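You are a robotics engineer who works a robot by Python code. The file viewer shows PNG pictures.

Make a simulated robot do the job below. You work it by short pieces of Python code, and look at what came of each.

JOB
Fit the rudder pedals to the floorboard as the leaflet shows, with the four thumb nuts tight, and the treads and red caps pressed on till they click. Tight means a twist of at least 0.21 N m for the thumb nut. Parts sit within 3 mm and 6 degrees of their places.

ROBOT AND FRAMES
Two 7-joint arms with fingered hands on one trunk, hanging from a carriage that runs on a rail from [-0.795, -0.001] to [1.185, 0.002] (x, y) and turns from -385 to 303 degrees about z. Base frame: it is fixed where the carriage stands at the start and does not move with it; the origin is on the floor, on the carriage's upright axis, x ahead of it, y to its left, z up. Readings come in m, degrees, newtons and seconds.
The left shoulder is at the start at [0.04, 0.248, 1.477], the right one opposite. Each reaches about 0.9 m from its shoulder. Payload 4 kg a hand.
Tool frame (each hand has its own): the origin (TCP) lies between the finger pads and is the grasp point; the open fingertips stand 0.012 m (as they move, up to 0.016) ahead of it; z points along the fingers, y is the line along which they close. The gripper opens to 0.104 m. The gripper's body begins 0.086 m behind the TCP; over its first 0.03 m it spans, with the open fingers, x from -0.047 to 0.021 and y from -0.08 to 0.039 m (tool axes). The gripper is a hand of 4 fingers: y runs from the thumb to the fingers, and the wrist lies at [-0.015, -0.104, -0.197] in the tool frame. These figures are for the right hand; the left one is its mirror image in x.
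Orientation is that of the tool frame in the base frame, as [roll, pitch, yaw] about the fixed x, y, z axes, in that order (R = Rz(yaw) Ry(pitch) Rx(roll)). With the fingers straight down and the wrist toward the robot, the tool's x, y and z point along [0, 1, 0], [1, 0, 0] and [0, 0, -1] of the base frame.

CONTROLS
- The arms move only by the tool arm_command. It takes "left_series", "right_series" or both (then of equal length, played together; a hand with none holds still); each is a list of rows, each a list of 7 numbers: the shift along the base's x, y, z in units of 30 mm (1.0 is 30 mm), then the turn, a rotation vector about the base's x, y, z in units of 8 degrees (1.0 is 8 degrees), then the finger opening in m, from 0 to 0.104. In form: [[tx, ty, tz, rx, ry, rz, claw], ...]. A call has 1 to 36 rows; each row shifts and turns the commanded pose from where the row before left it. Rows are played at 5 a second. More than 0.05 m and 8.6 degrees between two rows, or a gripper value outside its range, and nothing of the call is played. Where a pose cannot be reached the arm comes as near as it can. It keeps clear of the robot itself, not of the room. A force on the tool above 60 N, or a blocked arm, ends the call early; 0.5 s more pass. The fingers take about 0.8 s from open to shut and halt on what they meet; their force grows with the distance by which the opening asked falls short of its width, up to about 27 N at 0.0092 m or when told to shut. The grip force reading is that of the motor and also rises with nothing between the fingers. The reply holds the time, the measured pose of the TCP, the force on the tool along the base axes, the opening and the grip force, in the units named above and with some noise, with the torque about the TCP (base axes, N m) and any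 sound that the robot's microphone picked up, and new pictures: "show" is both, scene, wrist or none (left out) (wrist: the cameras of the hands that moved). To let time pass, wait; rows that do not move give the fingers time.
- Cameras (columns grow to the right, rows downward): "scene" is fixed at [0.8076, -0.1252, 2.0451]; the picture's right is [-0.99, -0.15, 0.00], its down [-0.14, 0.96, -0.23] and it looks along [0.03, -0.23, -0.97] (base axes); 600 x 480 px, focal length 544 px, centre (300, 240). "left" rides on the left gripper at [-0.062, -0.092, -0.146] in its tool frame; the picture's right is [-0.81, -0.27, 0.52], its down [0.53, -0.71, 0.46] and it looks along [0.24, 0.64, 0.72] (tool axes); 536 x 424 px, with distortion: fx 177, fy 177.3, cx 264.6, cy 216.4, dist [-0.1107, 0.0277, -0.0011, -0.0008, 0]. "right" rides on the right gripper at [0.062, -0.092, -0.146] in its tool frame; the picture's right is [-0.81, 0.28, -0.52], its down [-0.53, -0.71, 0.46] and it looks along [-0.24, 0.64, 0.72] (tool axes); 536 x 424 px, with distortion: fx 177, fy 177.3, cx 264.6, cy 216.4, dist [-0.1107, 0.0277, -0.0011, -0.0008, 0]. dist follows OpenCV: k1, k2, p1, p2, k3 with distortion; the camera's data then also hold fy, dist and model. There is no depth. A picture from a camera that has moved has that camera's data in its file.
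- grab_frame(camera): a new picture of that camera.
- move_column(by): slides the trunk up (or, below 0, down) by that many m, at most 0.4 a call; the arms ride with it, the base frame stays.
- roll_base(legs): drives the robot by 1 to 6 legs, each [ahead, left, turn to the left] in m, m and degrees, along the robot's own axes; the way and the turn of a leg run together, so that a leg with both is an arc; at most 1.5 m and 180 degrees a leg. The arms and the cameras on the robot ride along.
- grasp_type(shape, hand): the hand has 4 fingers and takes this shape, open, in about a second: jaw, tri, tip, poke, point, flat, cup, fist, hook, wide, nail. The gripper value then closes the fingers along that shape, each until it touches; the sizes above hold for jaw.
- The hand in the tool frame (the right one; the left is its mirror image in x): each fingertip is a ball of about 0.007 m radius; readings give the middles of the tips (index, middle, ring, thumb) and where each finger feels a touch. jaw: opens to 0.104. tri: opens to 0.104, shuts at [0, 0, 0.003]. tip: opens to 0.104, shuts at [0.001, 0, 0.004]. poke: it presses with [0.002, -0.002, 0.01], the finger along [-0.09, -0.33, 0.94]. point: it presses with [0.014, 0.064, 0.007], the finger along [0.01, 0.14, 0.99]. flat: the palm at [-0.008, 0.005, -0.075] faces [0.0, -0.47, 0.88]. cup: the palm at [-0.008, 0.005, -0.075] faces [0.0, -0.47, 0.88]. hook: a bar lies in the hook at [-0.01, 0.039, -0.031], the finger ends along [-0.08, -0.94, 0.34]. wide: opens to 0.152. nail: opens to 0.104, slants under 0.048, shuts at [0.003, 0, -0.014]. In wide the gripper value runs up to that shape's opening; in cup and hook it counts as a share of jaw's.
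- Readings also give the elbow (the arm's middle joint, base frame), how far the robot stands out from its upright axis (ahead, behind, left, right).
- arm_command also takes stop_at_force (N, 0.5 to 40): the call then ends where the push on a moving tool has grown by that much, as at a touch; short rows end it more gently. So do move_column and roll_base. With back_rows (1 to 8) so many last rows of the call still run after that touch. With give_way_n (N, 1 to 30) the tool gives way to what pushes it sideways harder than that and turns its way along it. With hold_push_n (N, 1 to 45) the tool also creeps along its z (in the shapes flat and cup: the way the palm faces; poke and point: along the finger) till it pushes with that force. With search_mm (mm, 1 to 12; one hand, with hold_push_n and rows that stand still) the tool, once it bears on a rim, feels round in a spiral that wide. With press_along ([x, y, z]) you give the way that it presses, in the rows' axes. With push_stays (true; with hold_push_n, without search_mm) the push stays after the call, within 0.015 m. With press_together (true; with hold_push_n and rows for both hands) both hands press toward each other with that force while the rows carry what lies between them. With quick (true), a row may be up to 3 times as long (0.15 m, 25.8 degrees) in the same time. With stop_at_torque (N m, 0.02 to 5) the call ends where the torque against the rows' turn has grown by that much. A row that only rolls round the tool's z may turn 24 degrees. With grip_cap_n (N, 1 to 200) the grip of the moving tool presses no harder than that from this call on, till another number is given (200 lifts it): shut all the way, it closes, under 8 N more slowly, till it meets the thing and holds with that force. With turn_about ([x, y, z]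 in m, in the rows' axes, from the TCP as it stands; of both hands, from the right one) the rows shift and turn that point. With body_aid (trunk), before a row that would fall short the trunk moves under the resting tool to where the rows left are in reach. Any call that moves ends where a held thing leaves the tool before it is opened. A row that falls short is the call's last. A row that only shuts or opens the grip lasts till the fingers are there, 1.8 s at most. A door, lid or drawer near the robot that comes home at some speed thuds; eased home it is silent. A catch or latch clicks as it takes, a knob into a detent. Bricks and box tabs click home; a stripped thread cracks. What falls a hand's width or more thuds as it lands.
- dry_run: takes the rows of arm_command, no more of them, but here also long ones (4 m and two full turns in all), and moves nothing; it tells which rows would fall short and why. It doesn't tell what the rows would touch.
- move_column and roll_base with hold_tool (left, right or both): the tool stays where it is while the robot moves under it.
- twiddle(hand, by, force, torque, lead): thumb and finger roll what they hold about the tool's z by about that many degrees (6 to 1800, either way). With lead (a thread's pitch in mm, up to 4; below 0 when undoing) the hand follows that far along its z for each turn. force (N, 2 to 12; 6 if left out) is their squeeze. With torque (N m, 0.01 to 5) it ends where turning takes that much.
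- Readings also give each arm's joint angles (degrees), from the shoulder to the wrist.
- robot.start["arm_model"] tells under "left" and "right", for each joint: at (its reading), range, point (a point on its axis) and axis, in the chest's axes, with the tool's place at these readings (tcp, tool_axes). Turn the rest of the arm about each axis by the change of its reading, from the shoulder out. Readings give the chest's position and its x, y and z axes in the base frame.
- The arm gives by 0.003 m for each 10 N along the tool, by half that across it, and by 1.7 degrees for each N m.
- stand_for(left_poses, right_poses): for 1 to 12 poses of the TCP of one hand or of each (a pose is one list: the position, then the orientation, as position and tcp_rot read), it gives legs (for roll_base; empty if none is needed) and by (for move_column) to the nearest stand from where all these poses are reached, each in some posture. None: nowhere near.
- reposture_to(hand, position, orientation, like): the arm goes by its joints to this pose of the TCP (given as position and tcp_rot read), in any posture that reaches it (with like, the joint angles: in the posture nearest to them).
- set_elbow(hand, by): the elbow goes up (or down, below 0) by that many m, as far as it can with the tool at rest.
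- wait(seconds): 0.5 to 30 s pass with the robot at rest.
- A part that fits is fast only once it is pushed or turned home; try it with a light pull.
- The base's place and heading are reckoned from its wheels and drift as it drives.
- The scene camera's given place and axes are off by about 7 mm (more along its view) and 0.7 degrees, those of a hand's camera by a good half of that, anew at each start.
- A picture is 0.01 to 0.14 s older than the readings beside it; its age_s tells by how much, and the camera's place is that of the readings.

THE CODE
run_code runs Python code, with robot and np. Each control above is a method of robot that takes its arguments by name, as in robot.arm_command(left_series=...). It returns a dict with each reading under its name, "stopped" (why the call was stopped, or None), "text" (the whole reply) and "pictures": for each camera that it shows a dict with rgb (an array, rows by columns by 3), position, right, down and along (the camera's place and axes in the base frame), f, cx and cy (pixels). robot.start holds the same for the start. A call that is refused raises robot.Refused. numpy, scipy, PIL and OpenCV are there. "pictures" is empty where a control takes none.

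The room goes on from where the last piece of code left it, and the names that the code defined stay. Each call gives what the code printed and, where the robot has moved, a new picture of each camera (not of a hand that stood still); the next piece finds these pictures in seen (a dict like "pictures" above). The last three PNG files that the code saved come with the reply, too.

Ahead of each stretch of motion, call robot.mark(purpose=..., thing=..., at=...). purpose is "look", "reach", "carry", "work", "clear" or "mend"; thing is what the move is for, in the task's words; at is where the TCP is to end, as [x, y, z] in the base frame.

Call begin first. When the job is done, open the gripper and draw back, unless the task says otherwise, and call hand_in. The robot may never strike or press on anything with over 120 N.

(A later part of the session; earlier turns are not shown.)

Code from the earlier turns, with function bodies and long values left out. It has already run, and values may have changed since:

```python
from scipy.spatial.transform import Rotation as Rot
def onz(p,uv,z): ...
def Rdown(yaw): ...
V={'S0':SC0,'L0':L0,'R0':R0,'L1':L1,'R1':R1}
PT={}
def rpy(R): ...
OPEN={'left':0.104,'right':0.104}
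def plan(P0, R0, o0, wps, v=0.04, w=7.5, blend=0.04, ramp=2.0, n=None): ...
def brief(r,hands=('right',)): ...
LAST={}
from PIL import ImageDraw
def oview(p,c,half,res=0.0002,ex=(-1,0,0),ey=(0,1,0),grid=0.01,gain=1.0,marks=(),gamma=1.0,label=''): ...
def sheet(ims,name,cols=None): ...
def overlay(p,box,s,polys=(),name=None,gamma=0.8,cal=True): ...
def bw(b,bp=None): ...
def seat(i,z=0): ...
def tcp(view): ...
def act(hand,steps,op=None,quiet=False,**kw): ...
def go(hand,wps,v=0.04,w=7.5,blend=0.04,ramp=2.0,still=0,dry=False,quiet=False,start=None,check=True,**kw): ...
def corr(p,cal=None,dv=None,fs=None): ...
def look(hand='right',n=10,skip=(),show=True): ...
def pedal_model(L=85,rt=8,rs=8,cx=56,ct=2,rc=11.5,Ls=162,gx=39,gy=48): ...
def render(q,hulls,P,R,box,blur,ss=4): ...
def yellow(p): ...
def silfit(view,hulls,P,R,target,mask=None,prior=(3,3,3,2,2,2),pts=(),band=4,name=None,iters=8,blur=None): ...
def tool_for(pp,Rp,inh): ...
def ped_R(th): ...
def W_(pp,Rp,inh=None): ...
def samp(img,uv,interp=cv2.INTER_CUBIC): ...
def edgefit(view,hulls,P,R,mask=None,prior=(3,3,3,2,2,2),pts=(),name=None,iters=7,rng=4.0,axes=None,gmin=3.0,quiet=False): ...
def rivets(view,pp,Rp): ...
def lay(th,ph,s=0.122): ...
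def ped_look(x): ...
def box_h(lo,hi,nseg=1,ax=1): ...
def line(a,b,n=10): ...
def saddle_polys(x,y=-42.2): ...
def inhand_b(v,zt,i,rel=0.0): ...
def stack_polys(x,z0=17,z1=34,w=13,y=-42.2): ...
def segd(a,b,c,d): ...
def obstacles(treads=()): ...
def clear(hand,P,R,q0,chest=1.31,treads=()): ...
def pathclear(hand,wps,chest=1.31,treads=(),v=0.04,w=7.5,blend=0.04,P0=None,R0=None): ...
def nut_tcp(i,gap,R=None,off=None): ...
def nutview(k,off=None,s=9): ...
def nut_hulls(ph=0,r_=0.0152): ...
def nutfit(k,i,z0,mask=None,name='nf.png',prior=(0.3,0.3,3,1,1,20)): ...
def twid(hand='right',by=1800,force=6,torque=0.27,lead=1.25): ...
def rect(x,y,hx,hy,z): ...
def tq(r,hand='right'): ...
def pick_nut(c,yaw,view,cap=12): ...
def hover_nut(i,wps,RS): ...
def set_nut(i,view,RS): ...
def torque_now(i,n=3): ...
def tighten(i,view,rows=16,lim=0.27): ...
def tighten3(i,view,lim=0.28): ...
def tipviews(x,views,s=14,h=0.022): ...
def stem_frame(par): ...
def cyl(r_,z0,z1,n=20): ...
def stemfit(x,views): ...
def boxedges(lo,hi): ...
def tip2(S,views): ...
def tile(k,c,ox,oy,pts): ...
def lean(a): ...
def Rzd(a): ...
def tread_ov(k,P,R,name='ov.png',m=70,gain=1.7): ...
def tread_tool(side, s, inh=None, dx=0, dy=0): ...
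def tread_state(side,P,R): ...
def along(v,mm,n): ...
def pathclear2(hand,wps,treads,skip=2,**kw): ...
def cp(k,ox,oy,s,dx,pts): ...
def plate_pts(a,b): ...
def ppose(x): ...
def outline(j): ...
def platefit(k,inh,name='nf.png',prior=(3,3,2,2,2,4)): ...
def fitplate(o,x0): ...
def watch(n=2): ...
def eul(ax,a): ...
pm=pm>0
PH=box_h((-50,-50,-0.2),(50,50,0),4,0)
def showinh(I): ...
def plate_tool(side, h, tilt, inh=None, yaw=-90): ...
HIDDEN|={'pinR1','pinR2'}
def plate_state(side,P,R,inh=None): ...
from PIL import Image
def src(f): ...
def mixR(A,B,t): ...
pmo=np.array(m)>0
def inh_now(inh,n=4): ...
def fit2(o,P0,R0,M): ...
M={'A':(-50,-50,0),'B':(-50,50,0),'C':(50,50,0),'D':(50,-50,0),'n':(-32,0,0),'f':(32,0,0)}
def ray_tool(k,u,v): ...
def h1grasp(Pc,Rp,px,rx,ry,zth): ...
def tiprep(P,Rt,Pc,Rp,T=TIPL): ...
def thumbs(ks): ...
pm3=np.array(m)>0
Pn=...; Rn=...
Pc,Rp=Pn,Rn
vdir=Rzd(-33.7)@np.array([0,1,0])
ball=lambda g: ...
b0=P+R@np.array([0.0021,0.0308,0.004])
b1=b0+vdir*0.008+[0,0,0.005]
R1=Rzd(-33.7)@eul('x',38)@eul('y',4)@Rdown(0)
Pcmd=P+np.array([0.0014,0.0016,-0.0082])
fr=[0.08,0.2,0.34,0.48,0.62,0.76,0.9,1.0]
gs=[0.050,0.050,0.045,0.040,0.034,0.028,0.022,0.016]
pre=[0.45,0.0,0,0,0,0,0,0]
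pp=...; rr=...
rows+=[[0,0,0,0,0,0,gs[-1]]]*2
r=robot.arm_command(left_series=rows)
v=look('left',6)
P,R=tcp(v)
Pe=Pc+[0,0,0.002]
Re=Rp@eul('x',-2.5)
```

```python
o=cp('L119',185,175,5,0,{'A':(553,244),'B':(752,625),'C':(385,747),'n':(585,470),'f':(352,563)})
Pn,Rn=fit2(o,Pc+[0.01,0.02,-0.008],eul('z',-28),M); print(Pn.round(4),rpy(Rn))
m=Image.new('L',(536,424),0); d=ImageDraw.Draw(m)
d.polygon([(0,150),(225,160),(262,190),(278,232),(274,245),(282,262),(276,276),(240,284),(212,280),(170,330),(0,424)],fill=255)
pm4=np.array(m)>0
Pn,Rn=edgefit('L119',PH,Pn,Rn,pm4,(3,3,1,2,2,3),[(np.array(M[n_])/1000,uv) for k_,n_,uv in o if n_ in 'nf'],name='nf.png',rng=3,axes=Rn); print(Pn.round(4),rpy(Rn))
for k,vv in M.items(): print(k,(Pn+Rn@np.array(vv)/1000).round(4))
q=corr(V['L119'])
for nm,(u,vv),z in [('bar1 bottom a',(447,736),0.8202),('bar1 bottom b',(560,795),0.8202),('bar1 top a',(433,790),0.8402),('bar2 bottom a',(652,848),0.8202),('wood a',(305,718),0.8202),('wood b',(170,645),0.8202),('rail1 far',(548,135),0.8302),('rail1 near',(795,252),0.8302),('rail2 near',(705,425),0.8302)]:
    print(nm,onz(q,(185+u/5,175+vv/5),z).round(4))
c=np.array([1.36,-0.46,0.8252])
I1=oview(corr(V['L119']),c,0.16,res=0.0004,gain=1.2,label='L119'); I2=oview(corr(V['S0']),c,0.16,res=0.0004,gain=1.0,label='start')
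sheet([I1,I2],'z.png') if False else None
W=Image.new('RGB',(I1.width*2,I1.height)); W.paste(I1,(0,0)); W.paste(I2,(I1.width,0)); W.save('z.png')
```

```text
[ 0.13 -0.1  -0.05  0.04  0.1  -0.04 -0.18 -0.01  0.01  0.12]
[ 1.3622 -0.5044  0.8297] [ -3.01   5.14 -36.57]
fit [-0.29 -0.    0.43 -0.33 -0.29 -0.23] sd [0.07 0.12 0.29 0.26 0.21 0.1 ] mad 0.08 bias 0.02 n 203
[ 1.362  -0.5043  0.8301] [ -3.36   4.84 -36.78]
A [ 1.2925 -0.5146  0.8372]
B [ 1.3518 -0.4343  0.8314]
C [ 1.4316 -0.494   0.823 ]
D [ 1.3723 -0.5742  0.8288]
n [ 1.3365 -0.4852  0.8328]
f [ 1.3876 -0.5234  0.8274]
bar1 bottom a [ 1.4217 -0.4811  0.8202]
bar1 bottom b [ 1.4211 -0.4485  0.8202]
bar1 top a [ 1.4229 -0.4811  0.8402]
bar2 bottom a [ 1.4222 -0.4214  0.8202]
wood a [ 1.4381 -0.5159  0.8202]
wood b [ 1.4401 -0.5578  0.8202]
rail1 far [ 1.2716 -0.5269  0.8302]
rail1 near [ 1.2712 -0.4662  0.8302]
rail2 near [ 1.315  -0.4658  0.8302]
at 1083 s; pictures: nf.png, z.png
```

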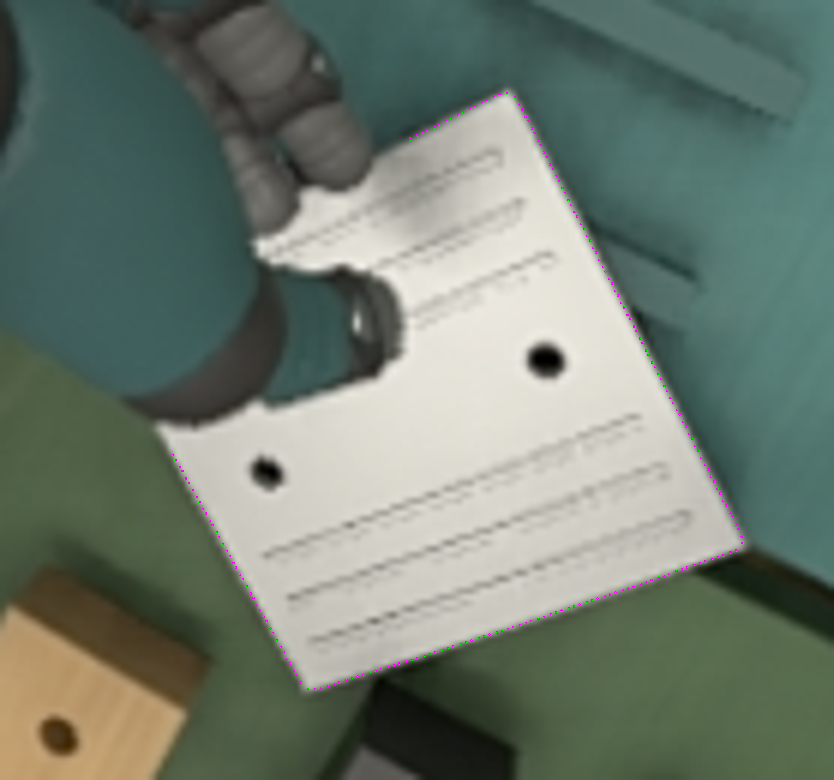

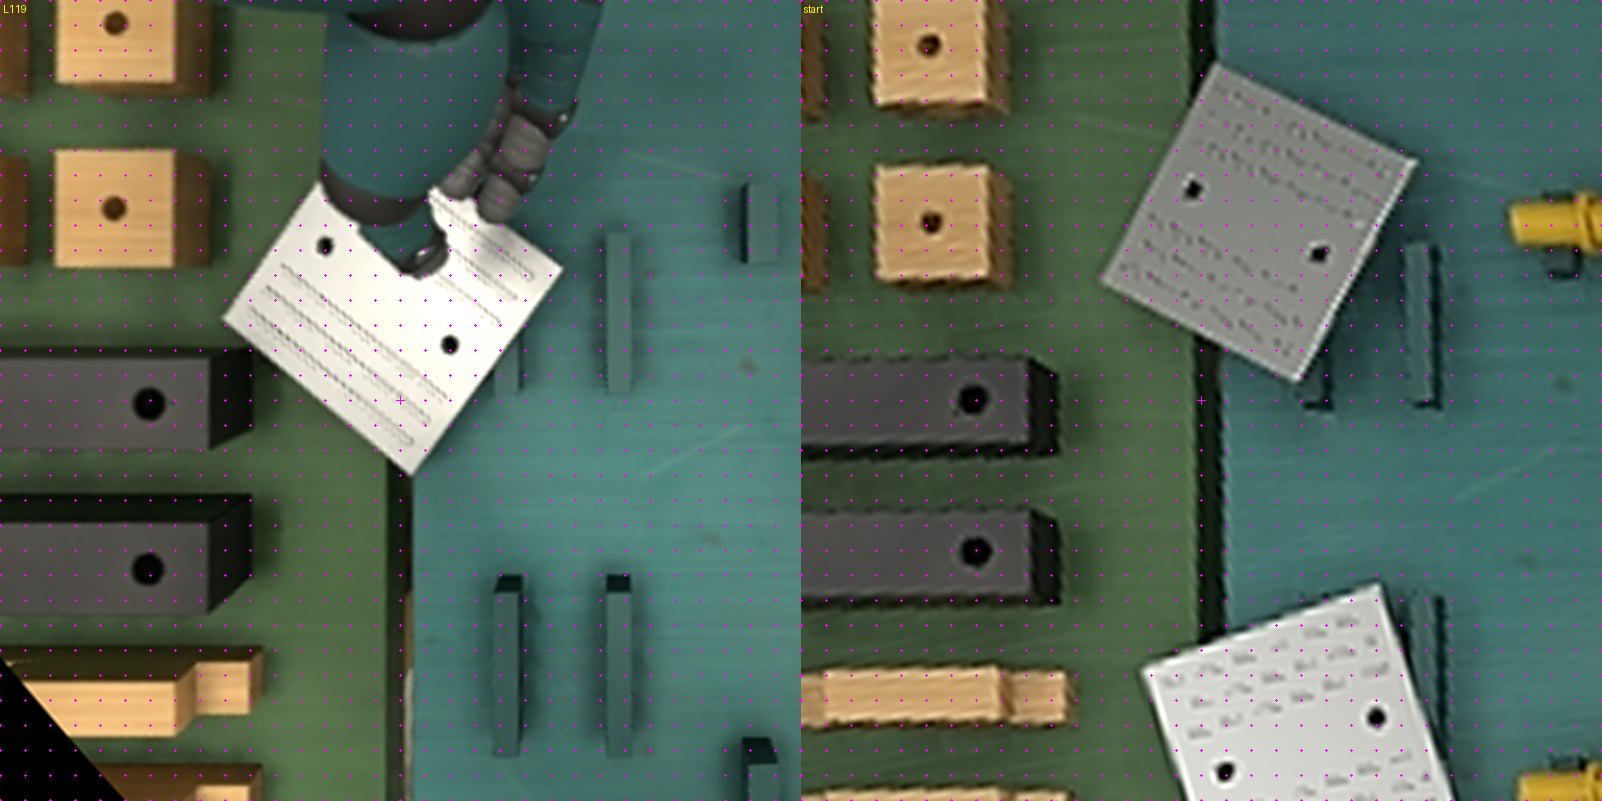

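```python
Pc,Rp=Pn,Rn
yaw=-36.8
vdir=Rzd(yaw)@np.array([0,1,0]); udir=Rzd(yaw)@np.array([1,0,0])
P,R=tcp('L119')
Rs0=Rzd(yaw)@eul('y',3)@Rdown(0)
g0=0.084
thumb=lambda g:np.array([0,-(g/2+0.0075),0.0022])
th=Pc+Rp@np.array([-0.001,0.038,0]); th[2]=0.8202+0.0136
Ps0=th-Rs0@thumb(g0); Ph=Ps0+[0,0,0.009]
print(Ps0.round(4))
def rows_path(P0,R0,seq):
    rows=[];pp,rr=np.array(P0),R0
    for Pk,Rk,g in seq:
        rows.append([*[float(x) for x in (Pk-pp)/0.03],*[float(x) for x in Rot.from_matrix(Rk@rr.T).as_rotvec(degrees=True)/8],float(g)]); pp,rr=Pk,Rk
    return rows
b0=P+R@ball(0.016); b1=Ph+Rs0@ball(g0)
seq=[]
for f in [0.08,0.22,0.38,0.54,0.70,0.84,0.95,1.0]:
    g=0.016+(g0-0.016)*min(1,f*1.05); Rk=mixR(R,Rs0,f); b=b0+(b1-b0)*min(1,f*1.3); b[2]=b0[2]+(b1[2]-b0[2])*f**2+0.008*np.sin(np.pi*f)
    Pk=b-Rk@ball(g); seq.append((Pk,Rk,g)); print(round(g,3),'ball',(Rp.T@(b-Pc)*1000).round(0),'thumb',(Rp.T@(Pk+Rk@thumb(g)-Pc)*1000).round(0))
rows=rows_path(P,R,seq)+[[0,0,0,0,0,0,g0]]
t=robot.dry_run(left_series=rows)['text']; print(t)
if 'every row is in reach' in t:
    robot.mark(purpose='mend',thing='heel plate',at=[float(x) for x in Ph])
    r=robot.arm_command(left_series=rows); OPEN['left']=g0; LAST['r']=r; brief(r,('left',)); print(r['left_fingertips'])
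    v=look('left',6); P,R=tcp(v); print(P.round(4),rpy(R),'err',((P-Ph)*1000).round(1))
    Pf2,Rf2=edgefit(v,PH,Pc,Rp,pmo|pm|pm3,(3,3,1,1,1,3),[],name='nf.png',rng=3,axes=Rp); print(Pf2.round(4),rpy(Rf2))
    tiprep(P,R,Pf2,Rf2,r['left_fingertips'])
```

```text
[ 1.3543 -0.5129  0.836 ]
0.022 ball [ -9. -55.  15.] thumb [-14. -28.  38.]
0.032 ball [ -7. -56.  18.] thumb [-13. -19.  44.]
0.043 ball [ -5. -58.  20.] thumb [-11.  -7.  47.]
0.055 ball [ -3. -59.  19.] thumb [-9.  4. 45.]
0.066 ball [ -1. -61.  17.] thumb [-6. 16. 38.]
0.076 ball [ -0. -61.  13.] thumb [-4. 28. 29.]
0.084 ball [  0. -61.   9.] thumb [-3. 37. 20.]
0.084 ball [  0. -61.   7.] thumb [-2. 37. 15.]
every row is in reach
left fingertips at the last pose, as now bent (base frame): [[1.34, -0.521, 0.842], [1.353, -0.532, 0.841], [1.366, -0.541, 0.844], [1.363, -0.499, 0.843]]
t=1085.0 stopped=None
 left: pos [1.3536, -0.5128, 0.8469] rot [179.8, 3.0, -36.7] F [0.9, 0.6, 0.1] T [0.0, 0.03, 0.0] open 0.0833 grip 0.1 q [13.3, 51.9, -8.3, 64.3, 87.5, -62.5, -61.9]
   left joints allow a turn about the tool's z of: [40.0, -200.0]
 chest z 1.3057
[[-0.0065, 0.0486, 0.0037], [0.0101, 0.0493, 0.0038], [0.0279, 0.05, 0.0003], [0.0001, -0.0501, 0.0028]]
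L120 dv [-0.15  0.08  0.33] [ 0.   -0.01 -0.  ] sd [0.45 0.34 0.38] res {'TL': [0.0, 0.1]} {} edges 4 0.11
[ 1.3538 -0.5127  0.8462] [179.88   2.94 -36.67] err [-0.5  0.2  1.2]
fit [-0.36 -1.22  1.09  0.08  0.26 -0.04] sd [0.1  0.13 0.42 0.36 0.39 0.1 ] mad 0.1 bias -0.01 n 165
[ 1.3611 -0.505   0.8313] [ -3.28   5.1  -36.83]
index [ 1.3194 -0.5477  0.843 ] over bench 22.8 in plate [ -8.9 -59.7   7.6]
middle [ 1.3323 -0.5581  0.842 ] over bench 21.8 in plate [  7.7 -60.4   8. ]
ring [ 1.3462 -0.5694  0.8446] over bench 24.4 in plate [ 25.4 -61.3  12.2]
thumb [ 1.3836 -0.4725  0.8433] over bench 23.1 in plate [-2.6 38.8 14.1]
at 1085 s; pictures: scene, left, nf.png
```

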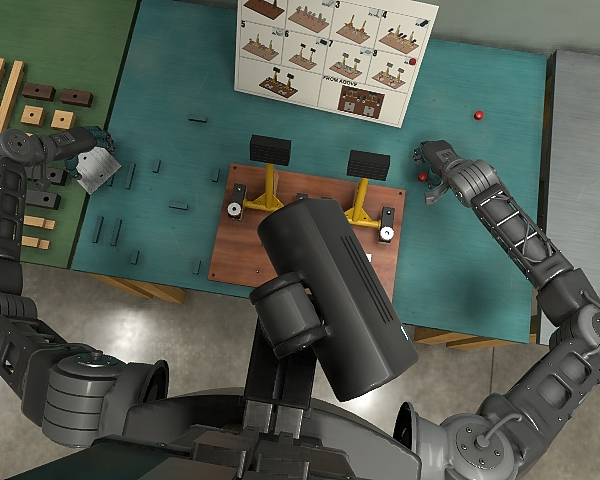

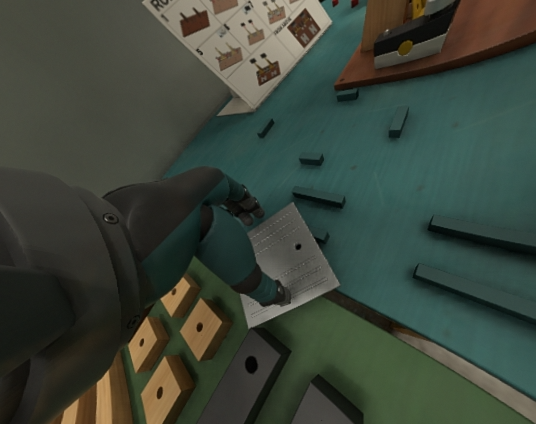

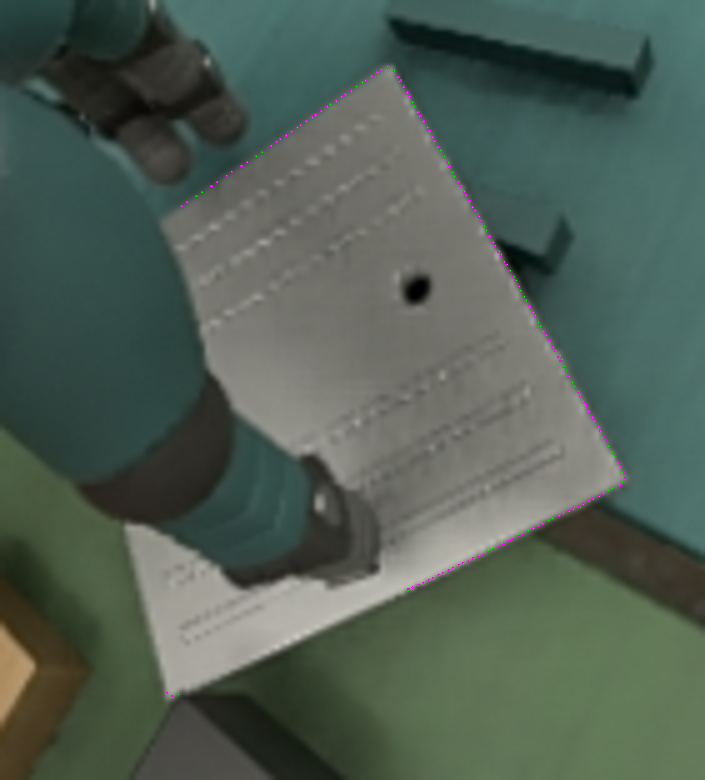

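```python
robot.mark(purpose='mend',thing='heel plate',at=[float(x) for x in Ps0])
r=act('left',[(0.3,-0.2,-4),(0.3,-0.2,-3),(0,0,-2),(0,0,-2),(0,0,-1.5),(0,0,-1.5),(0,0,0),(0,0,0)],stop_at_force=5)
print(r['left_fingertips'])
v=look('left',6); P,R=tcp(v); print(P.round(4),rpy(R))
Re=Rzd(yaw)@eul('x',-10.9); hinge=Pc+Rp@np.array([0,0.05,-0.004]); hinge[2]=0.8202; Pe=hinge+Re@np.array([0,-0.05,0.004])
Pf2,Rf2=edgefit(v,PH,Pe,Re,pmo|pm|pm3,(3,3,2,3,3,3),[],name='nf.png',rng=4,axes=Re); print(Pf2.round(4),rpy(Rf2))
tiprep(P,R,Pf2,Rf2,r['left_fingertips'])
```

```text
t=1086.8 stopped=stopped in row 7 (left hand): the force on the tool changed by as much as was asked; the commanded pose now lies on the row's line, as far along as the tool got
 left: pos [1.354, -0.5142, 0.836] rot [-179.9, 3.1, -36.6] F [0.1, 0.7, 2.4] T [0.07, -0.04, 0.05] open 0.0847 grip 0.1 q [14.4, 50.8, -9.0, 62.4, 86.8, -62.3, -63.0]
   left_touch: [-, -, -, [0.0015, -0.0495, 0.0087]]
   left joints allow a turn about the tool's z of: [40.0, -190.0]
   stopped in row 7 (left hand): the force on the tool changed by as much as was asked; the commanded pose now lies on the row's line, as far along as the tool got
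 chest z 1.3057
[[-0.0065, 0.0486, 0.0037], [0.0101, 0.0493, 0.0038], [0.0279, 0.05, 0.0003], [0.0001, -0.0501, 0.0028]]
L121 dv [-1.13  0.49  0.17] [ 0.01 -0.   -0.01] sd [0.53 0.37 0.34] res {'TL': [0.2, 0.0]} {} edges 4 0.1
[ 1.3543 -0.5139  0.8357] [-179.78    2.94  -36.55]
fit [ 1.03 -1.94  0.02 -2.54 -1.2   0.28] sd [0.07 0.07 0.2  0.57 0.53 0.1 ] mad 0.08 bias 0.04 n 175
[ 1.3621 -0.505   0.834 ] [-13.45  -1.11 -36.27]
index [ 1.32   -0.5489  0.8322] over bench 12.0 in plate [ -8.  -58.3 -15.6]
middle [ 1.3329 -0.5594  0.8312] over bench 11.0 in plate [  8.6 -58.8 -17. ]
ring [ 1.3469 -0.5706  0.8338] over bench 13.6 in plate [ 26.6 -60.1 -15. ]
thumb [ 1.3841 -0.4736  0.8331] over bench 12.9 in plate [-0.8 37.5  8.1]
at 1087 s; pictures: scene, left, nf.png
```

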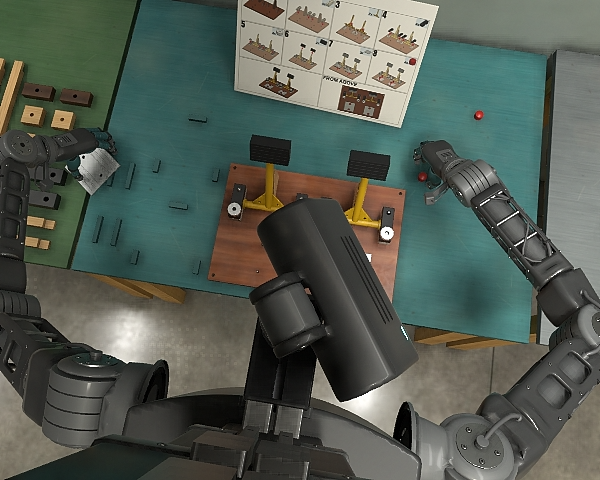

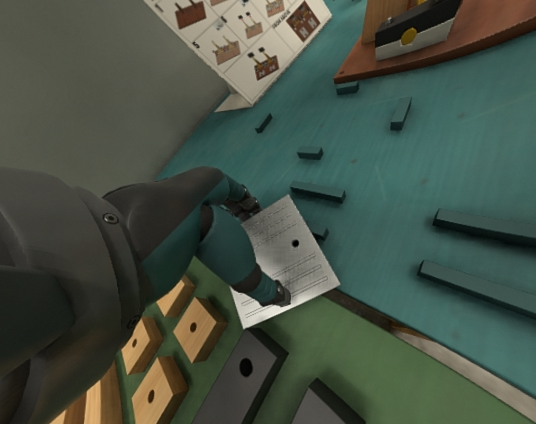

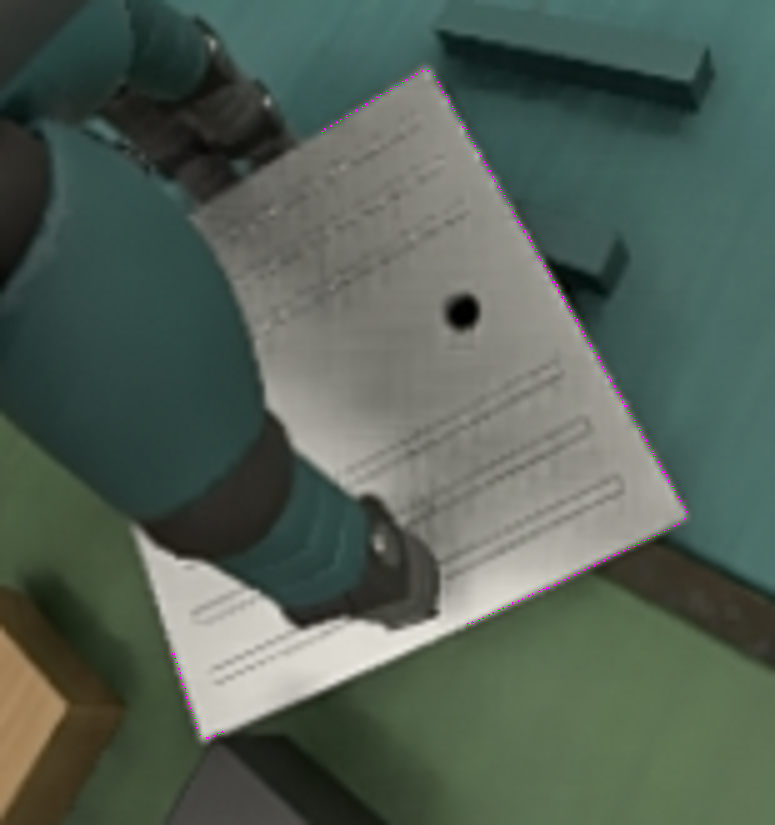

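```python
yaw=-36.4
vdir=Rzd(yaw)@np.array([0,1,0]); udir=Rzd(yaw)@np.array([1,0,0]); up=np.array([0,0,1.])
hinge=Pf2+Rf2@np.array([0,0.05,-0.004]); print('hinge',hinge); hinge[2]=0.8202
def pinch_state(t,beta,ell,hinge,yaw,xb=0.0,gam=43):
    # tool pose and opening with the plate's edge on the finger pads and the thumb on its top
    vdir=Rzd(yaw)@np.array([0,1,0]); udir=Rzd(yaw)@np.array([1,0,0])
    Rk=Rzd(yaw)@eul('x',t)@eul('y',3)@Rdown(0); b_=np.radians(beta); g_=np.radians(gam)
    edge=hinge+0.1*(-np.cos(b_)*vdir+np.sin(b_)*up)+udir*xb; N=np.sin(b_)*vdir+np.cos(b_)*up
    d=Rk@np.array([0,np.sin(g_),-np.cos(g_)]); n=Rk@np.array([0,-np.cos(g_),-np.sin(g_)])
    b=edge-ell*d-0.007*n
    nf=(b-hinge)@N
    if nf>-0.007: b=b-N*(nf+0.007)
    from scipy.optimize import brentq
    f=lambda g:(b-Rk@ball(g)+Rk@thumb(g)-hinge)@N-0.012
    g=brentq(f,-0.03,0.3); Pk=b-Rk@ball(g); S=-np.cos(b_)*vdir+np.sin(b_)*up
    return Pk,Rk,g,dict(sf=(b-hinge)@S*1000,nf=(b-hinge)@N*1000,st=(Pk+Rk@thumb(g)-hinge)@S*1000,wf=(b[2]-0.8202)*1000)
P,R=tcp('L121'); print(P,(P-hinge)@udir,(P-hinge)@vdir)
tab=[(0,15.5,0.014),(1,17,0.016),(4,18.5,0.017),(8,19.5,0.018),(13,20.5,0.018),(18,21.5,0.018),(23,22.5,0.018),(28,23.5,0.018),(33,24.5,0.018),(38,25.5,0.018)]
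for t_,be,el_ in tab:
    Pk,Rk,g,inf=pinch_state(t_,be,el_,hinge,yaw,0.001); print(t_,be,((Pk-P)@vdir*1000).round(1),((Pk-P)[2]*1000).round(1),round(g,4),{k:round(x,1) for k,x in inf.items()})
```

```text
hinge [ 1.3905 -0.4667  0.8185]
[ 1.3543 -0.5139  0.8357] -0.001169858182595947 -0.05949904918649363
0 15.5 10.9 0.3 0.0736 {'sf': np.float64(91.7), 'nf': np.float64(-13.3), 'st': np.float64(7.8), 'wf': np.float64(11.7)}
1 17 8.2 2.1 0.0637 {'sf': np.float64(89.4), 'nf': np.float64(-13.9), 'st': np.float64(16.1), 'wf': np.float64(12.9)}
4 18.5 2.3 5.7 0.0477 {'sf': np.float64(87.4), 'nf': np.float64(-13.4), 'st': np.float64(31.2), 'wf': np.float64(15.0)}
8 19.5 -1.7 8.6 0.0355 {'sf': np.float64(85.4), 'nf': np.float64(-12.6), 'st': np.float64(42.3), 'wf': np.float64(16.6)}
13 20.5 -5.7 11.9 0.0247 {'sf': np.float64(84.1), 'nf': np.float64(-11.0), 'st': np.float64(52.9), 'wf': np.float64(19.2)}
18 21.5 -8.2 14.9 0.0171 {'sf': np.float64(83.1), 'nf': np.float64(-9.3), 'st': np.float64(60.3), 'wf': np.float64(21.8)}
23 22.5 -9.7 17.6 0.0114 {'sf': np.float64(82.2), 'nf': np.float64(-7.5), 'st': np.float64(65.8), 'wf': np.float64(24.6)}
28 23.5 -10.4 19.3 0.0087 {'sf': np.float64(81.5), 'nf': np.float64(-7.0), 'st': np.float64(68.9), 'wf': np.float64(26.1)}
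33 24.5 -10.9 20.7 0.0073 {'sf': np.float64(81.0), 'nf': np.float64(-7.0), 'st': np.float64(71.2), 'wf': np.float64(27.2)}
38 25.5 -11.4 22.1 0.0063 {'sf': np.float64(80.8), 'nf': np.float64(-7.0), 'st': np.float64(73.5), 'wf': np.float64(28.5)}
at 1087 s; pictures: none, as the robot has not moved
```

```python
P,R=tcp('L121')
S1=[(0,4.5,-1,0.075),(0.5,8.5,0.8,0.067),(2,6.5,3.3,0.057),(4,2.3,5.7,0.046),(6,0.2,7.2,0.039),(9,-2.6,9.3,0.031),(13,-5.7,11.9,0.023),(18,-8.2,14.9,0.015)]
seq=[(P+vdir*dv/1000+up*(dz-2.5)/1000,Rzd(yaw)@eul('x',t_)@eul('y',3)@Rdown(0),g) for t_,dv,dz,g in S1]
rows=rows_path(P,R,seq)+[[0,0,0,0,0,0,0.015]]
t=robot.dry_run(left_series=rows)['text']; print(t)
if 'every row is in reach' in t:
    robot.mark(purpose='mend',thing='heel plate',at=[float(x) for x in seq[-1][0]])
    r=robot.arm_command(left_series=rows); OPEN['left']=0.015; LAST['r']=r; brief(r,('left',)); print(r['left_fingertips'])
    v=look('left',6); P,R=tcp(v); print(P.round(4),rpy(R),'vs cmd',((P-seq[-1][0])*1000).round(1))
    Re=Rzd(yaw)@eul('x',-22); Pe=hinge+Re@np.array([0,-0.05,0.004])
    overlay(V[v],(185,175,365,355),5,[np.array([Pe+Re@np.array([a,b,0])*0.05 for a,b in [(-1,-1),(-1,1),(1,1),(1,-1),(-1,-1)]])],'z.png')
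```

```text
every row is in reach
left fingertips at the last pose, as now bent (base frame): [[1.318, -0.553, 0.829], [1.331, -0.563, 0.828], [1.344, -0.575, 0.831], [1.378, -0.481, 0.86]]
t=1089.2 stopped=None
 left: pos [1.3499, -0.5218, 0.8507] rot [-161.4, 2.7, -35.1] F [-1.7, -0.4, 7.6] T [0.38, -0.45, 0.09] open 0.0197 grip 20.7 q [28.1, 50.3, -22.7, 61.4, 69.7, -72.2, -46.7]
   left_touch: [[-0.0086, 0.022, -0.0094], [0.0098, 0.0116, -0.0007], [0.0281, 0.0198, -0.0092], [0.0048, -0.0062, 0.0068]]
   left joints allow a turn about the tool's z of: [30.0, -160.0]
 chest z 1.3063
[[-0.0066, 0.0168, 0.0033], [0.01, 0.0144, 0.0025], [0.0266, 0.0204, -0.0009], [-0.0007, -0.0069, -0.0009]]
L122 dv [-0.76  0.25  0.17] [ 0.01 -0.   -0.01] sd [0.49 0.31 0.36] res {'TL': [0.1, 0.0]} {} edges 2 0.02
[ 1.3503 -0.5215  0.8504] [-161.37    2.69  -35.09] vs cmd [ 0.9 -1.   2.3]
at 1089 s; pictures: scene, left, z.png
```

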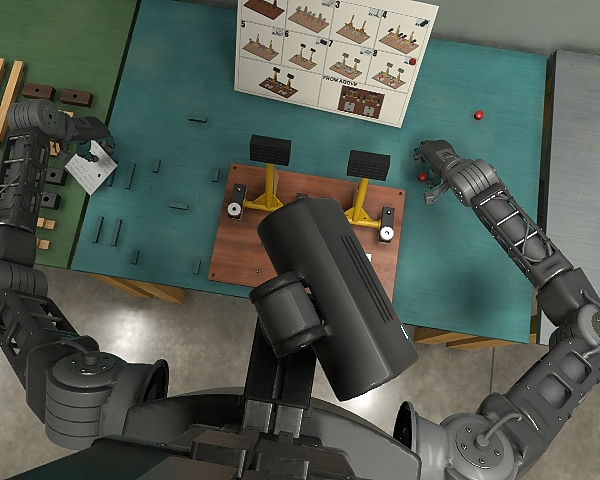

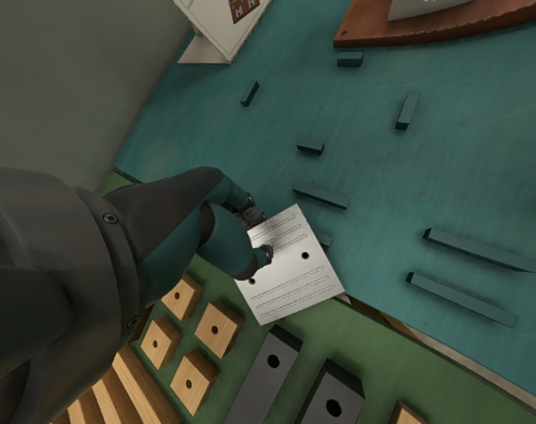

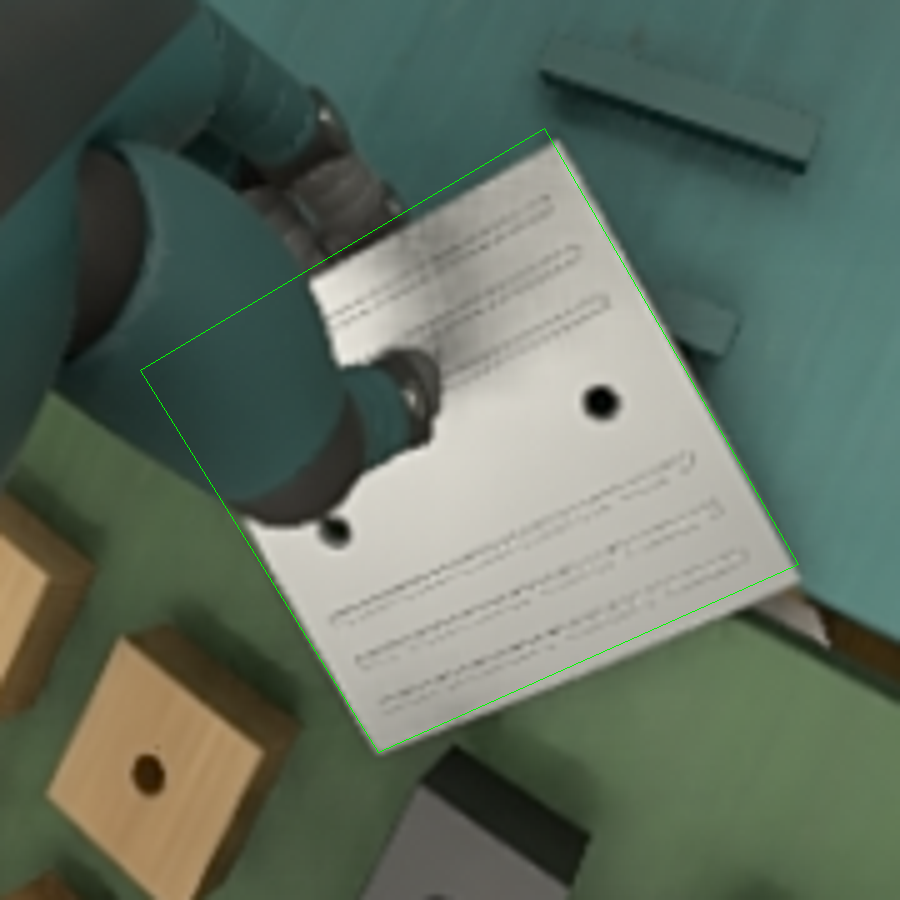

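```python
Pf2,Rf2=edgefit('L122',PH,Pe,Re,pm4,(3,3,2,3,3,3),[(np.array([-0.032,0,0]),np.array([185+601/5,175+402/5]))],name='nf.png',rng=4,axes=Re); print(Pf2.round(4),rpy(Rf2))
P,R=tcp('L122'); tiprep(P,R,Pf2,Rf2,LAST['r']['left_fingertips'])
for k,vv in M.items(): print(k,(Pf2+Rf2@np.array(vv)/1000).round(4))
print('TCP in plate',(Rf2.T@(P-Pf2)*1000).round(1))
```

```text
fit [-0.22  2.02 -2.47  2.96  0.1  -1.43] sd [0.06 0.11 0.19 0.35 0.18 0.08] mad 0.08 bias 0.02 n 236
[ 1.3643 -0.5019  0.8396] [-19.04  -0.4  -37.78]
index [ 1.336  -0.5297  0.8422] over bench 22.0 in plate [ -5.4 -38.  -10.3]
middle [ 1.3508 -0.5376  0.843 ] over bench 22.8 in plate [ 11.2 -35.5  -8.8]
ring [ 1.3605 -0.5527  0.8435] over bench 23.3 in plate [ 28.1 -41.3 -10.3]
thumb [ 1.3534 -0.5161  0.8535] over bench 33.3 in plate [  0.2 -21.4   7.3]
A [ 1.2957 -0.5086  0.8556]
B [ 1.3538 -0.434   0.8229]
C [ 1.4328 -0.4953  0.8236]
D [ 1.3748 -0.5698  0.8563]
n [ 1.339  -0.4823  0.8394]
f [ 1.3896 -0.5215  0.8398]
TCP in plate [  1.  -26.3   2.4]
at 1089 s; pictures: nf.png
```

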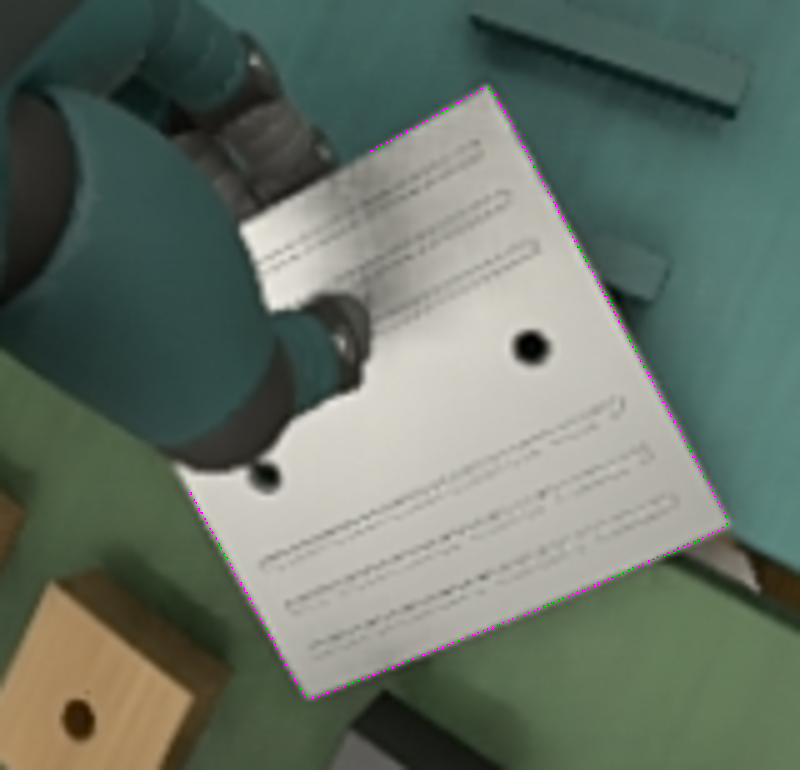

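```python
yaw=-37.3
vdir=Rzd(yaw)@np.array([0,1,0]); udir=Rzd(yaw)@np.array([1,0,0])
hinge=Pf2+Rf2@np.array([0,0.05,-0.004]); hinge[2]=0.8202
def arc_pose(t,beta,s,hinge,yaw,xo=0.001,p=3):
    vdir=Rzd(yaw)@np.array([0,1,0]); udir=Rzd(yaw)@np.array([1,0,0]); b_=np.radians(beta)
    Rk=Rzd(yaw)@eul('x',t)@eul('y',p)@Rdown(0)
    mid=hinge+s*(-np.cos(b_)*vdir+np.sin(b_)*up)+0.002*(np.sin(b_)*vdir+np.cos(b_)*up)+udir*xo
    return mid-0.003*Rk[:,2],Rk
print('now nominal',arc_pose(18.6,19,0.079,hinge,yaw)[0],P)
Pcmd=P-np.array([0.0009,-0.001,0.004])
seq=[]
for t_,be,g,dz,dv in [(22,21,0.010,-3,0),(27,24.5,0.005,-2,-0.5),(32,29,0.0,-1.5,-1),(36,35,0,-1,-2),(38,42,0,-1,-3),(38,48,0,0,-4),(38,52,0,3,-5),(38,52,0,10,-6),(38,52,0,14,-6.5)]:
    Pk,Rk=arc_pose(t_,be,0.080,hinge,yaw); seq.append((Pk+up*dz/1000+vdir*dv/1000,Rk,g))
rows=rows_path(Pcmd,R,seq)+[[0,0,0,0,0,0,0.0]]*2
print(np.round(np.array(rows)*[30,30,30,8,8,8,1],1))
t=robot.dry_run(left_series=rows)['text']; print(t)
if 'every row is in reach' in t:
    robot.mark(purpose='carry',thing='heel plate',at=[float(x) for x in seq[-1][0]])
    r=robot.arm_command(left_series=rows); OPEN['left']=0.0; LAST['r']=r; brief(r,('left',)); print(r['left_fingertips'])
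    v=look('left',6); P,R=tcp(v); print(P.round(4),rpy(R),'vs cmd',((P-seq[-1][0])*1000).round(1))
    Re=Rzd(yaw)@eul('x',-52); Pe=P+R@np.array([0,0,0.033])+Re[:,2]*0.002
    overlay(V[v],(185,175,365,355),5,[np.array([Pe+Re@np.array([a,b,0])*0.05 for a,b in [(-1,-1),(-1,1),(1,1),(1,-1),(-1,-1)]])],'z.png')
```

```text
now nominal [ 1.348  -0.526   0.8507] [ 1.3503 -0.5215  0.8504]
[[-1.4 -5.6  4.1  2.8 -1.9 -1.2  0. ]
 [ 0.8  1.   5.4  4.  -3.  -0.   0. ]
 [ 1.4  1.8  5.9  4.  -3.   0.   0. ]
 [ 2.1  2.7  7.4  3.2 -2.4  0.   0. ]
 [ 3.1  4.1  7.4  1.6 -1.2 -0.   0. ]
 [ 3.1  4.   6.8  0.   0.   0.   0. ]
 [ 2.   2.7  6.5  0.   0.   0.   0. ]
 [-0.6 -0.8  7.   0.   0.   0.   0. ]
 [-0.3 -0.4  4.   0.   0.   0.   0. ]
 [ 0.   0.   0.   0.   0.   0.   0. ]
 [ 0.   0.   0.   0.   0.   0.   0. ]]
every row is in reach
left fingertips at the last pose, as now bent (base frame): [[1.347, -0.516, 0.889], [1.362, -0.524, 0.891], [1.372, -0.539, 0.889], [1.362, -0.507, 0.906]]
t=1091.5 stopped=None
 left: pos [1.3606, -0.5093, 0.9033] rot [-142.7, 2.6, -35.6] F [-0.6, -0.6, -0.6] T [0.0, 0.01, -0.02] open 0.0085 grip 26.9 q [40.9, 49.1, -32.4, 59.4, 58.2, -89.6, -40.3]
   left_mean force: [0.0, 0.09, -0.95]
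   left_touch: [[-0.0082, 0.0068, 0.0023], [0.0112, 0.0062, 0.0007], -, [-0.0015, 0.0037, -0.0001]]
   right_mean force: [-0.01, -0.31, -0.24]
   left joints allow a turn about the tool's z of: [30.0, -150.0]
 chest z 1.3054
[[-0.0067, 0.0105, 0.0027], [0.0124, 0.0095, 0.002], [0.0281, 0.0123, -0.0016], [-0.0009, -0.0022, -0.0007]]
L123 dv [-0.33  1.01 -0.4 ] [0. 0. 0.] sd [0.5  0.67 0.51] res {} {} edges 0 0.0
[ 1.3608 -0.5098  0.9035] [-142.53    2.6   -35.62] vs cmd [1.3 1.2 2.7]
at 1092 s; pictures: scene, left, z.png
```

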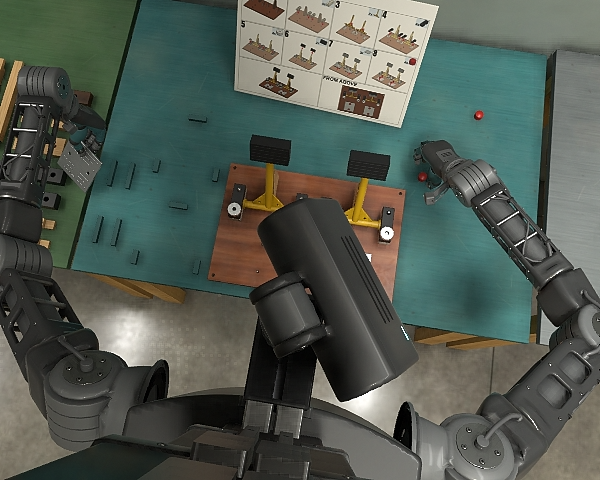

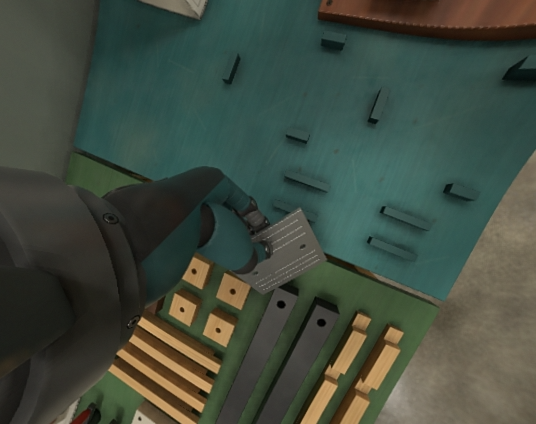

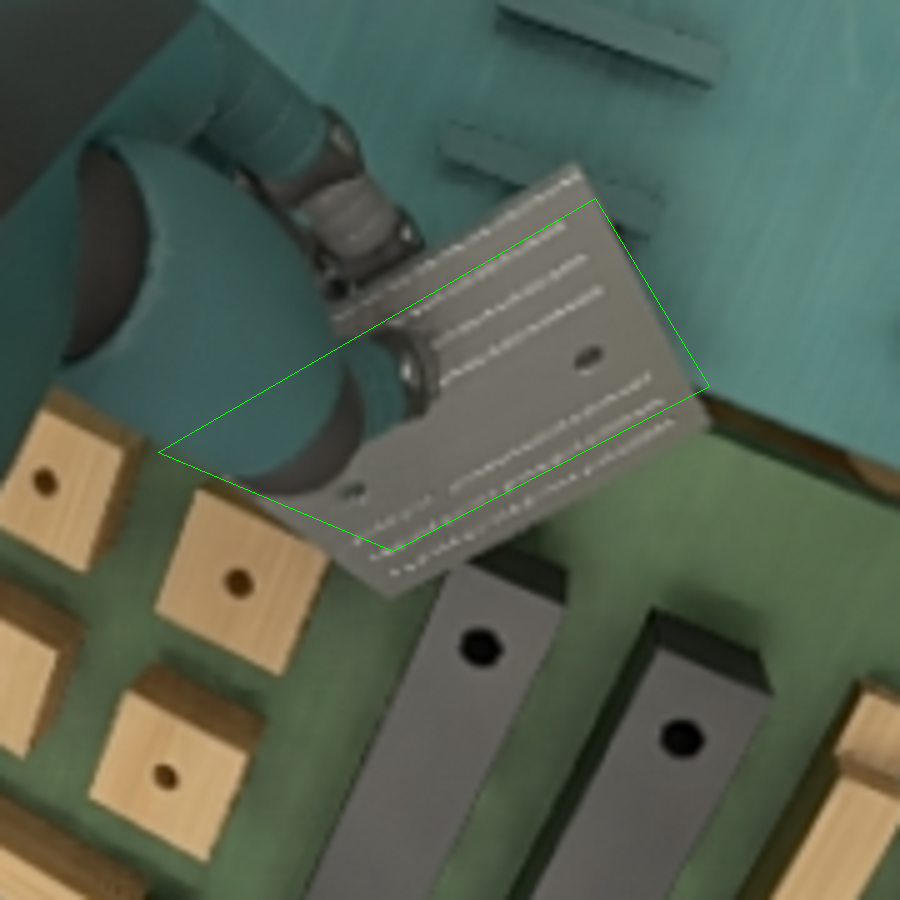

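```python
o=cp('L123',185,175,5,0,{'A':(575,164),'B':(712,425),'C':(392,600),'n':(588,358),'f':(352,491)})
Pn,Rn=fit2(o,Pe,Rzd(yaw)@eul('x',-42),M); print(Pn.round(4),rpy(Rn))
m=Image.new('L',(536,424),0); d=ImageDraw.Draw(m)
d.polygon([(0,150),(225,160),(262,190),(274,222),(268,238),(275,250),(270,262),(245,277),(212,280),(170,330),(0,424)],fill=255)
pm5=np.array(m)>0
Pn,Rn=edgefit('L123',PH,Pn,Rn,pm5,(2,2,2,2,2,2),[(np.array(M[n_])/1000,uv) for k_,n_,uv in o if n_ in 'nf'],name='nf.png',rng=2,axes=Rn); print(Pn.round(4),rpy(Rn))
P,R=tcp('L123'); tiprep(P,R,Pn,Rn,LAST['r']['left_fingertips'])
for k,vv in M.items(): print(k,(Pn+Rn@np.array(vv)/1000).round(4))
INQ=(R.T@(Pn-P),R.T@Rn); print('TCP in plate',(Rn.T@(P-Pn)*1000).round(1), Rot.from_matrix(Rdown(0).T@INQ[1]).as_rotvec(degrees=True).round(1))
```

```text
[ 0.08  0.34  0.25 -0.07 -0.12  0.28 -0.2  -0.39 -0.02 -0.18]
[ 1.3748 -0.4917  0.8778] [-39.8   -4.18 -36.83]
fit [-0.06 -0.07  0.56 -1.05 -0.2  -0.62] sd [0.07 0.33 0.28 0.14 0.2  0.16] mad 0.08 bias -0.01 n 162
[ 1.3749 -0.4914  0.8783] [-40.81  -4.73 -37.18]
index [ 1.3511 -0.5111  0.8953] over bench 75.1 in plate [ -5.7 -34.2  -6.3]
middle [ 1.3669 -0.5219  0.8956] over bench 75.4 in plate [ 13.4 -32.7  -6.7]
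ring [ 1.3771 -0.5347  0.896 ] over bench 75.8 in plate [ 29.2 -35.2 -10. ]
thumb [ 1.3609 -0.5082  0.9055] over bench 85.3 in plate [  1.2 -34.3   6.3]
A [ 1.3102 -0.4898  0.9067]
B [ 1.3603 -0.4328  0.8416]
C [ 1.4397 -0.493   0.8498]
D [ 1.3896 -0.5501  0.915 ]
n [ 1.3495 -0.4722  0.8756]
f [ 1.4004 -0.5107  0.8809]
TCP in plate [  1.9 -34.    3.9] [-78.2  -7.9  -1.9]
at 1092 s; pictures: nf.png
```

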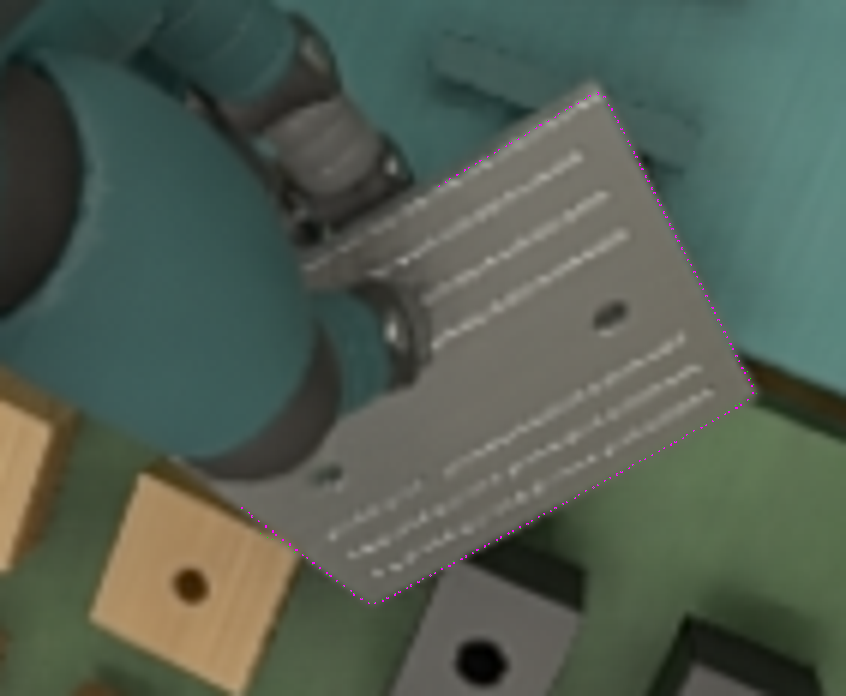

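```python
pinmid=bw([100,75.8,0]); print(pinmid)
YP=-89.91
def plate_at(beta,dx,h):
    # plate tilted by beta, lower edge dx beyond the pins' line and h over the board
    Rpl=Rzd(YP)@eul('x',-beta); hg=pinmid+Rzd(YP)@np.array([0,dx,h]); return hg+Rpl@np.array([0,-0.05,0.004]),Rpl
Ppl,Rpl=plate_at(34.3,0.047,0.010)
Rh=Rpl@INQ[1].T; Ph=Ppl-Rh@INQ[0]; print(Ph.round(4),rpy(Rh),Rh[:,2])
P0,R0=tcp('L123')
wps=[(P0+[-0.02,0.015,0.04],mixR(R0,Rh,0.08),None),(np.array([1.16,-0.365,0.955]),mixR(R0,Rh,0.6),None),(Ph+[0.01,0,0.045],Rh,None),(Ph,Rh,None)]
pathclear2('left',wps,('L','R'),v=0.03)
go('left',wps,v=0.03,dry=True,start='L123')
```

```text
[ 0.9314 -0.3503  0.8306]
[ 0.9135 -0.3522  0.8945] [-135.84    7.11  -87.52] [ 0.6922  0.1189 -0.7118]
['304 cam/treadL j34', '299 knuck/treadL j35', '276 knuck/treadL j34', '249 knuck/treadL j33', '223 knuck/treadL j33', '199 knuck/treadL j33', '177 knuck/treadL j32', '158 knuck/treadL j31', '143 knuck/treadL j31', '130 knuck/treadL j28', '116 knuck/treadL j25', '102 knuck/treadL j25', '92 knuck/treadL j25', '83 neck/treadL j25', '79 neck/treadL j26', '82 neck/treadL j28', '85 neck/treadL j29', '89 neck/treadL j29', '91 neck/treadL j30', '90 neck/treadL j30', '89 neck/treadL j30']
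21 every row is in reach
left fingertips at the last pose, as now bent (base frame): [[0.907, -0.345, 0.885], [0.907, -0.364, 0.883], [0.904, -0.38, 0.883], [0.913, -0.352, 0.895]]
at 1092 s; pictures: scene
```

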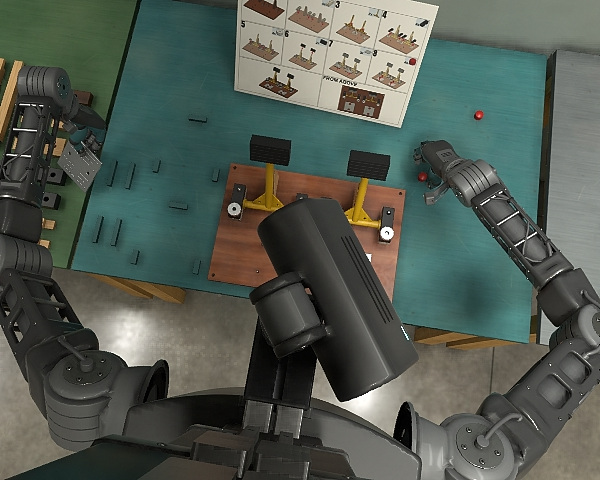

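```python
robot.mark(purpose='carry',thing='heel plate',at=[float(x) for x in Ph])
r=go('left',wps,v=0.03,still=2,start='L123'); print(r['left_fingertips'])
for n_ in ('pinL1','pinL2'):
    (HIDDEN.add if isinstance(HIDDEN,set) else HIDDEN.append)(n_)
v=look('left',8); P,R=tcp(v); print(P.round(4),rpy(R))
Pp,Rq=P+R@INQ[0],R@INQ[1]
pts=[]
for sx in (-1,1):
    c=Pp+Rq@np.array([sx*0.032,0,0]); pts.append(c)
overlay(V[v],(200,175,360,335),6,[np.array([Pp+Rq@np.array([a,b,0])*0.05 for a,b in [(-1,-1),(-1,1),(1,1),(1,-1),(-1,-1)]])]+pts+[PT['pinL1'],PT['pinL2']],'z.png')
```

```text
t=1096.2 stopped=None
 left: pos [0.9129, -0.3519, 0.8928] rot [-136.3, 7.1, -87.5] F [-0.4, -0.1, -0.9] T [-0.02, 0.04, -0.01] open 0.0061 grip 27.1 q [49.4, 25.7, -78.1, 104.0, 58.6, -99.7, -13.5]
   left_mean force: [0.39, -0.01, -1.75]
   left_touch: [[-0.0089, 0.0069, 0.0029], [0.0095, 0.0066, 0.0025], [0.0255, 0.0047, -0.002], [-0.0008, 0.0033, 0.0011]]
   right_mean force: [0.03, 0.03, 0.12]
   left joints allow a turn about the tool's z of: [120.0, -160.0]
 chest z 1.3065
[[-0.0089, 0.0107, 0.0037], [0.0098, 0.01, 0.0031], [0.0275, 0.0104, -0.0017], [-0.0021, -0.0012, 0.0007]]
L124 dv [-1.85  0.1  -0.04] [0.01 0.1  0.06] sd [0.49 0.18 0.17] res {'TR': [0.4, 0.1], 'BR': [0.5, 0.3], 'BL': [0.1, -0.1], 'TL': [0.3, -0.2]} {} edges 31 0.13
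[ 0.9124 -0.3531  0.8921] [-136.26    7.02  -87.71]
at 1096 s; pictures: scene, left, z.png
```

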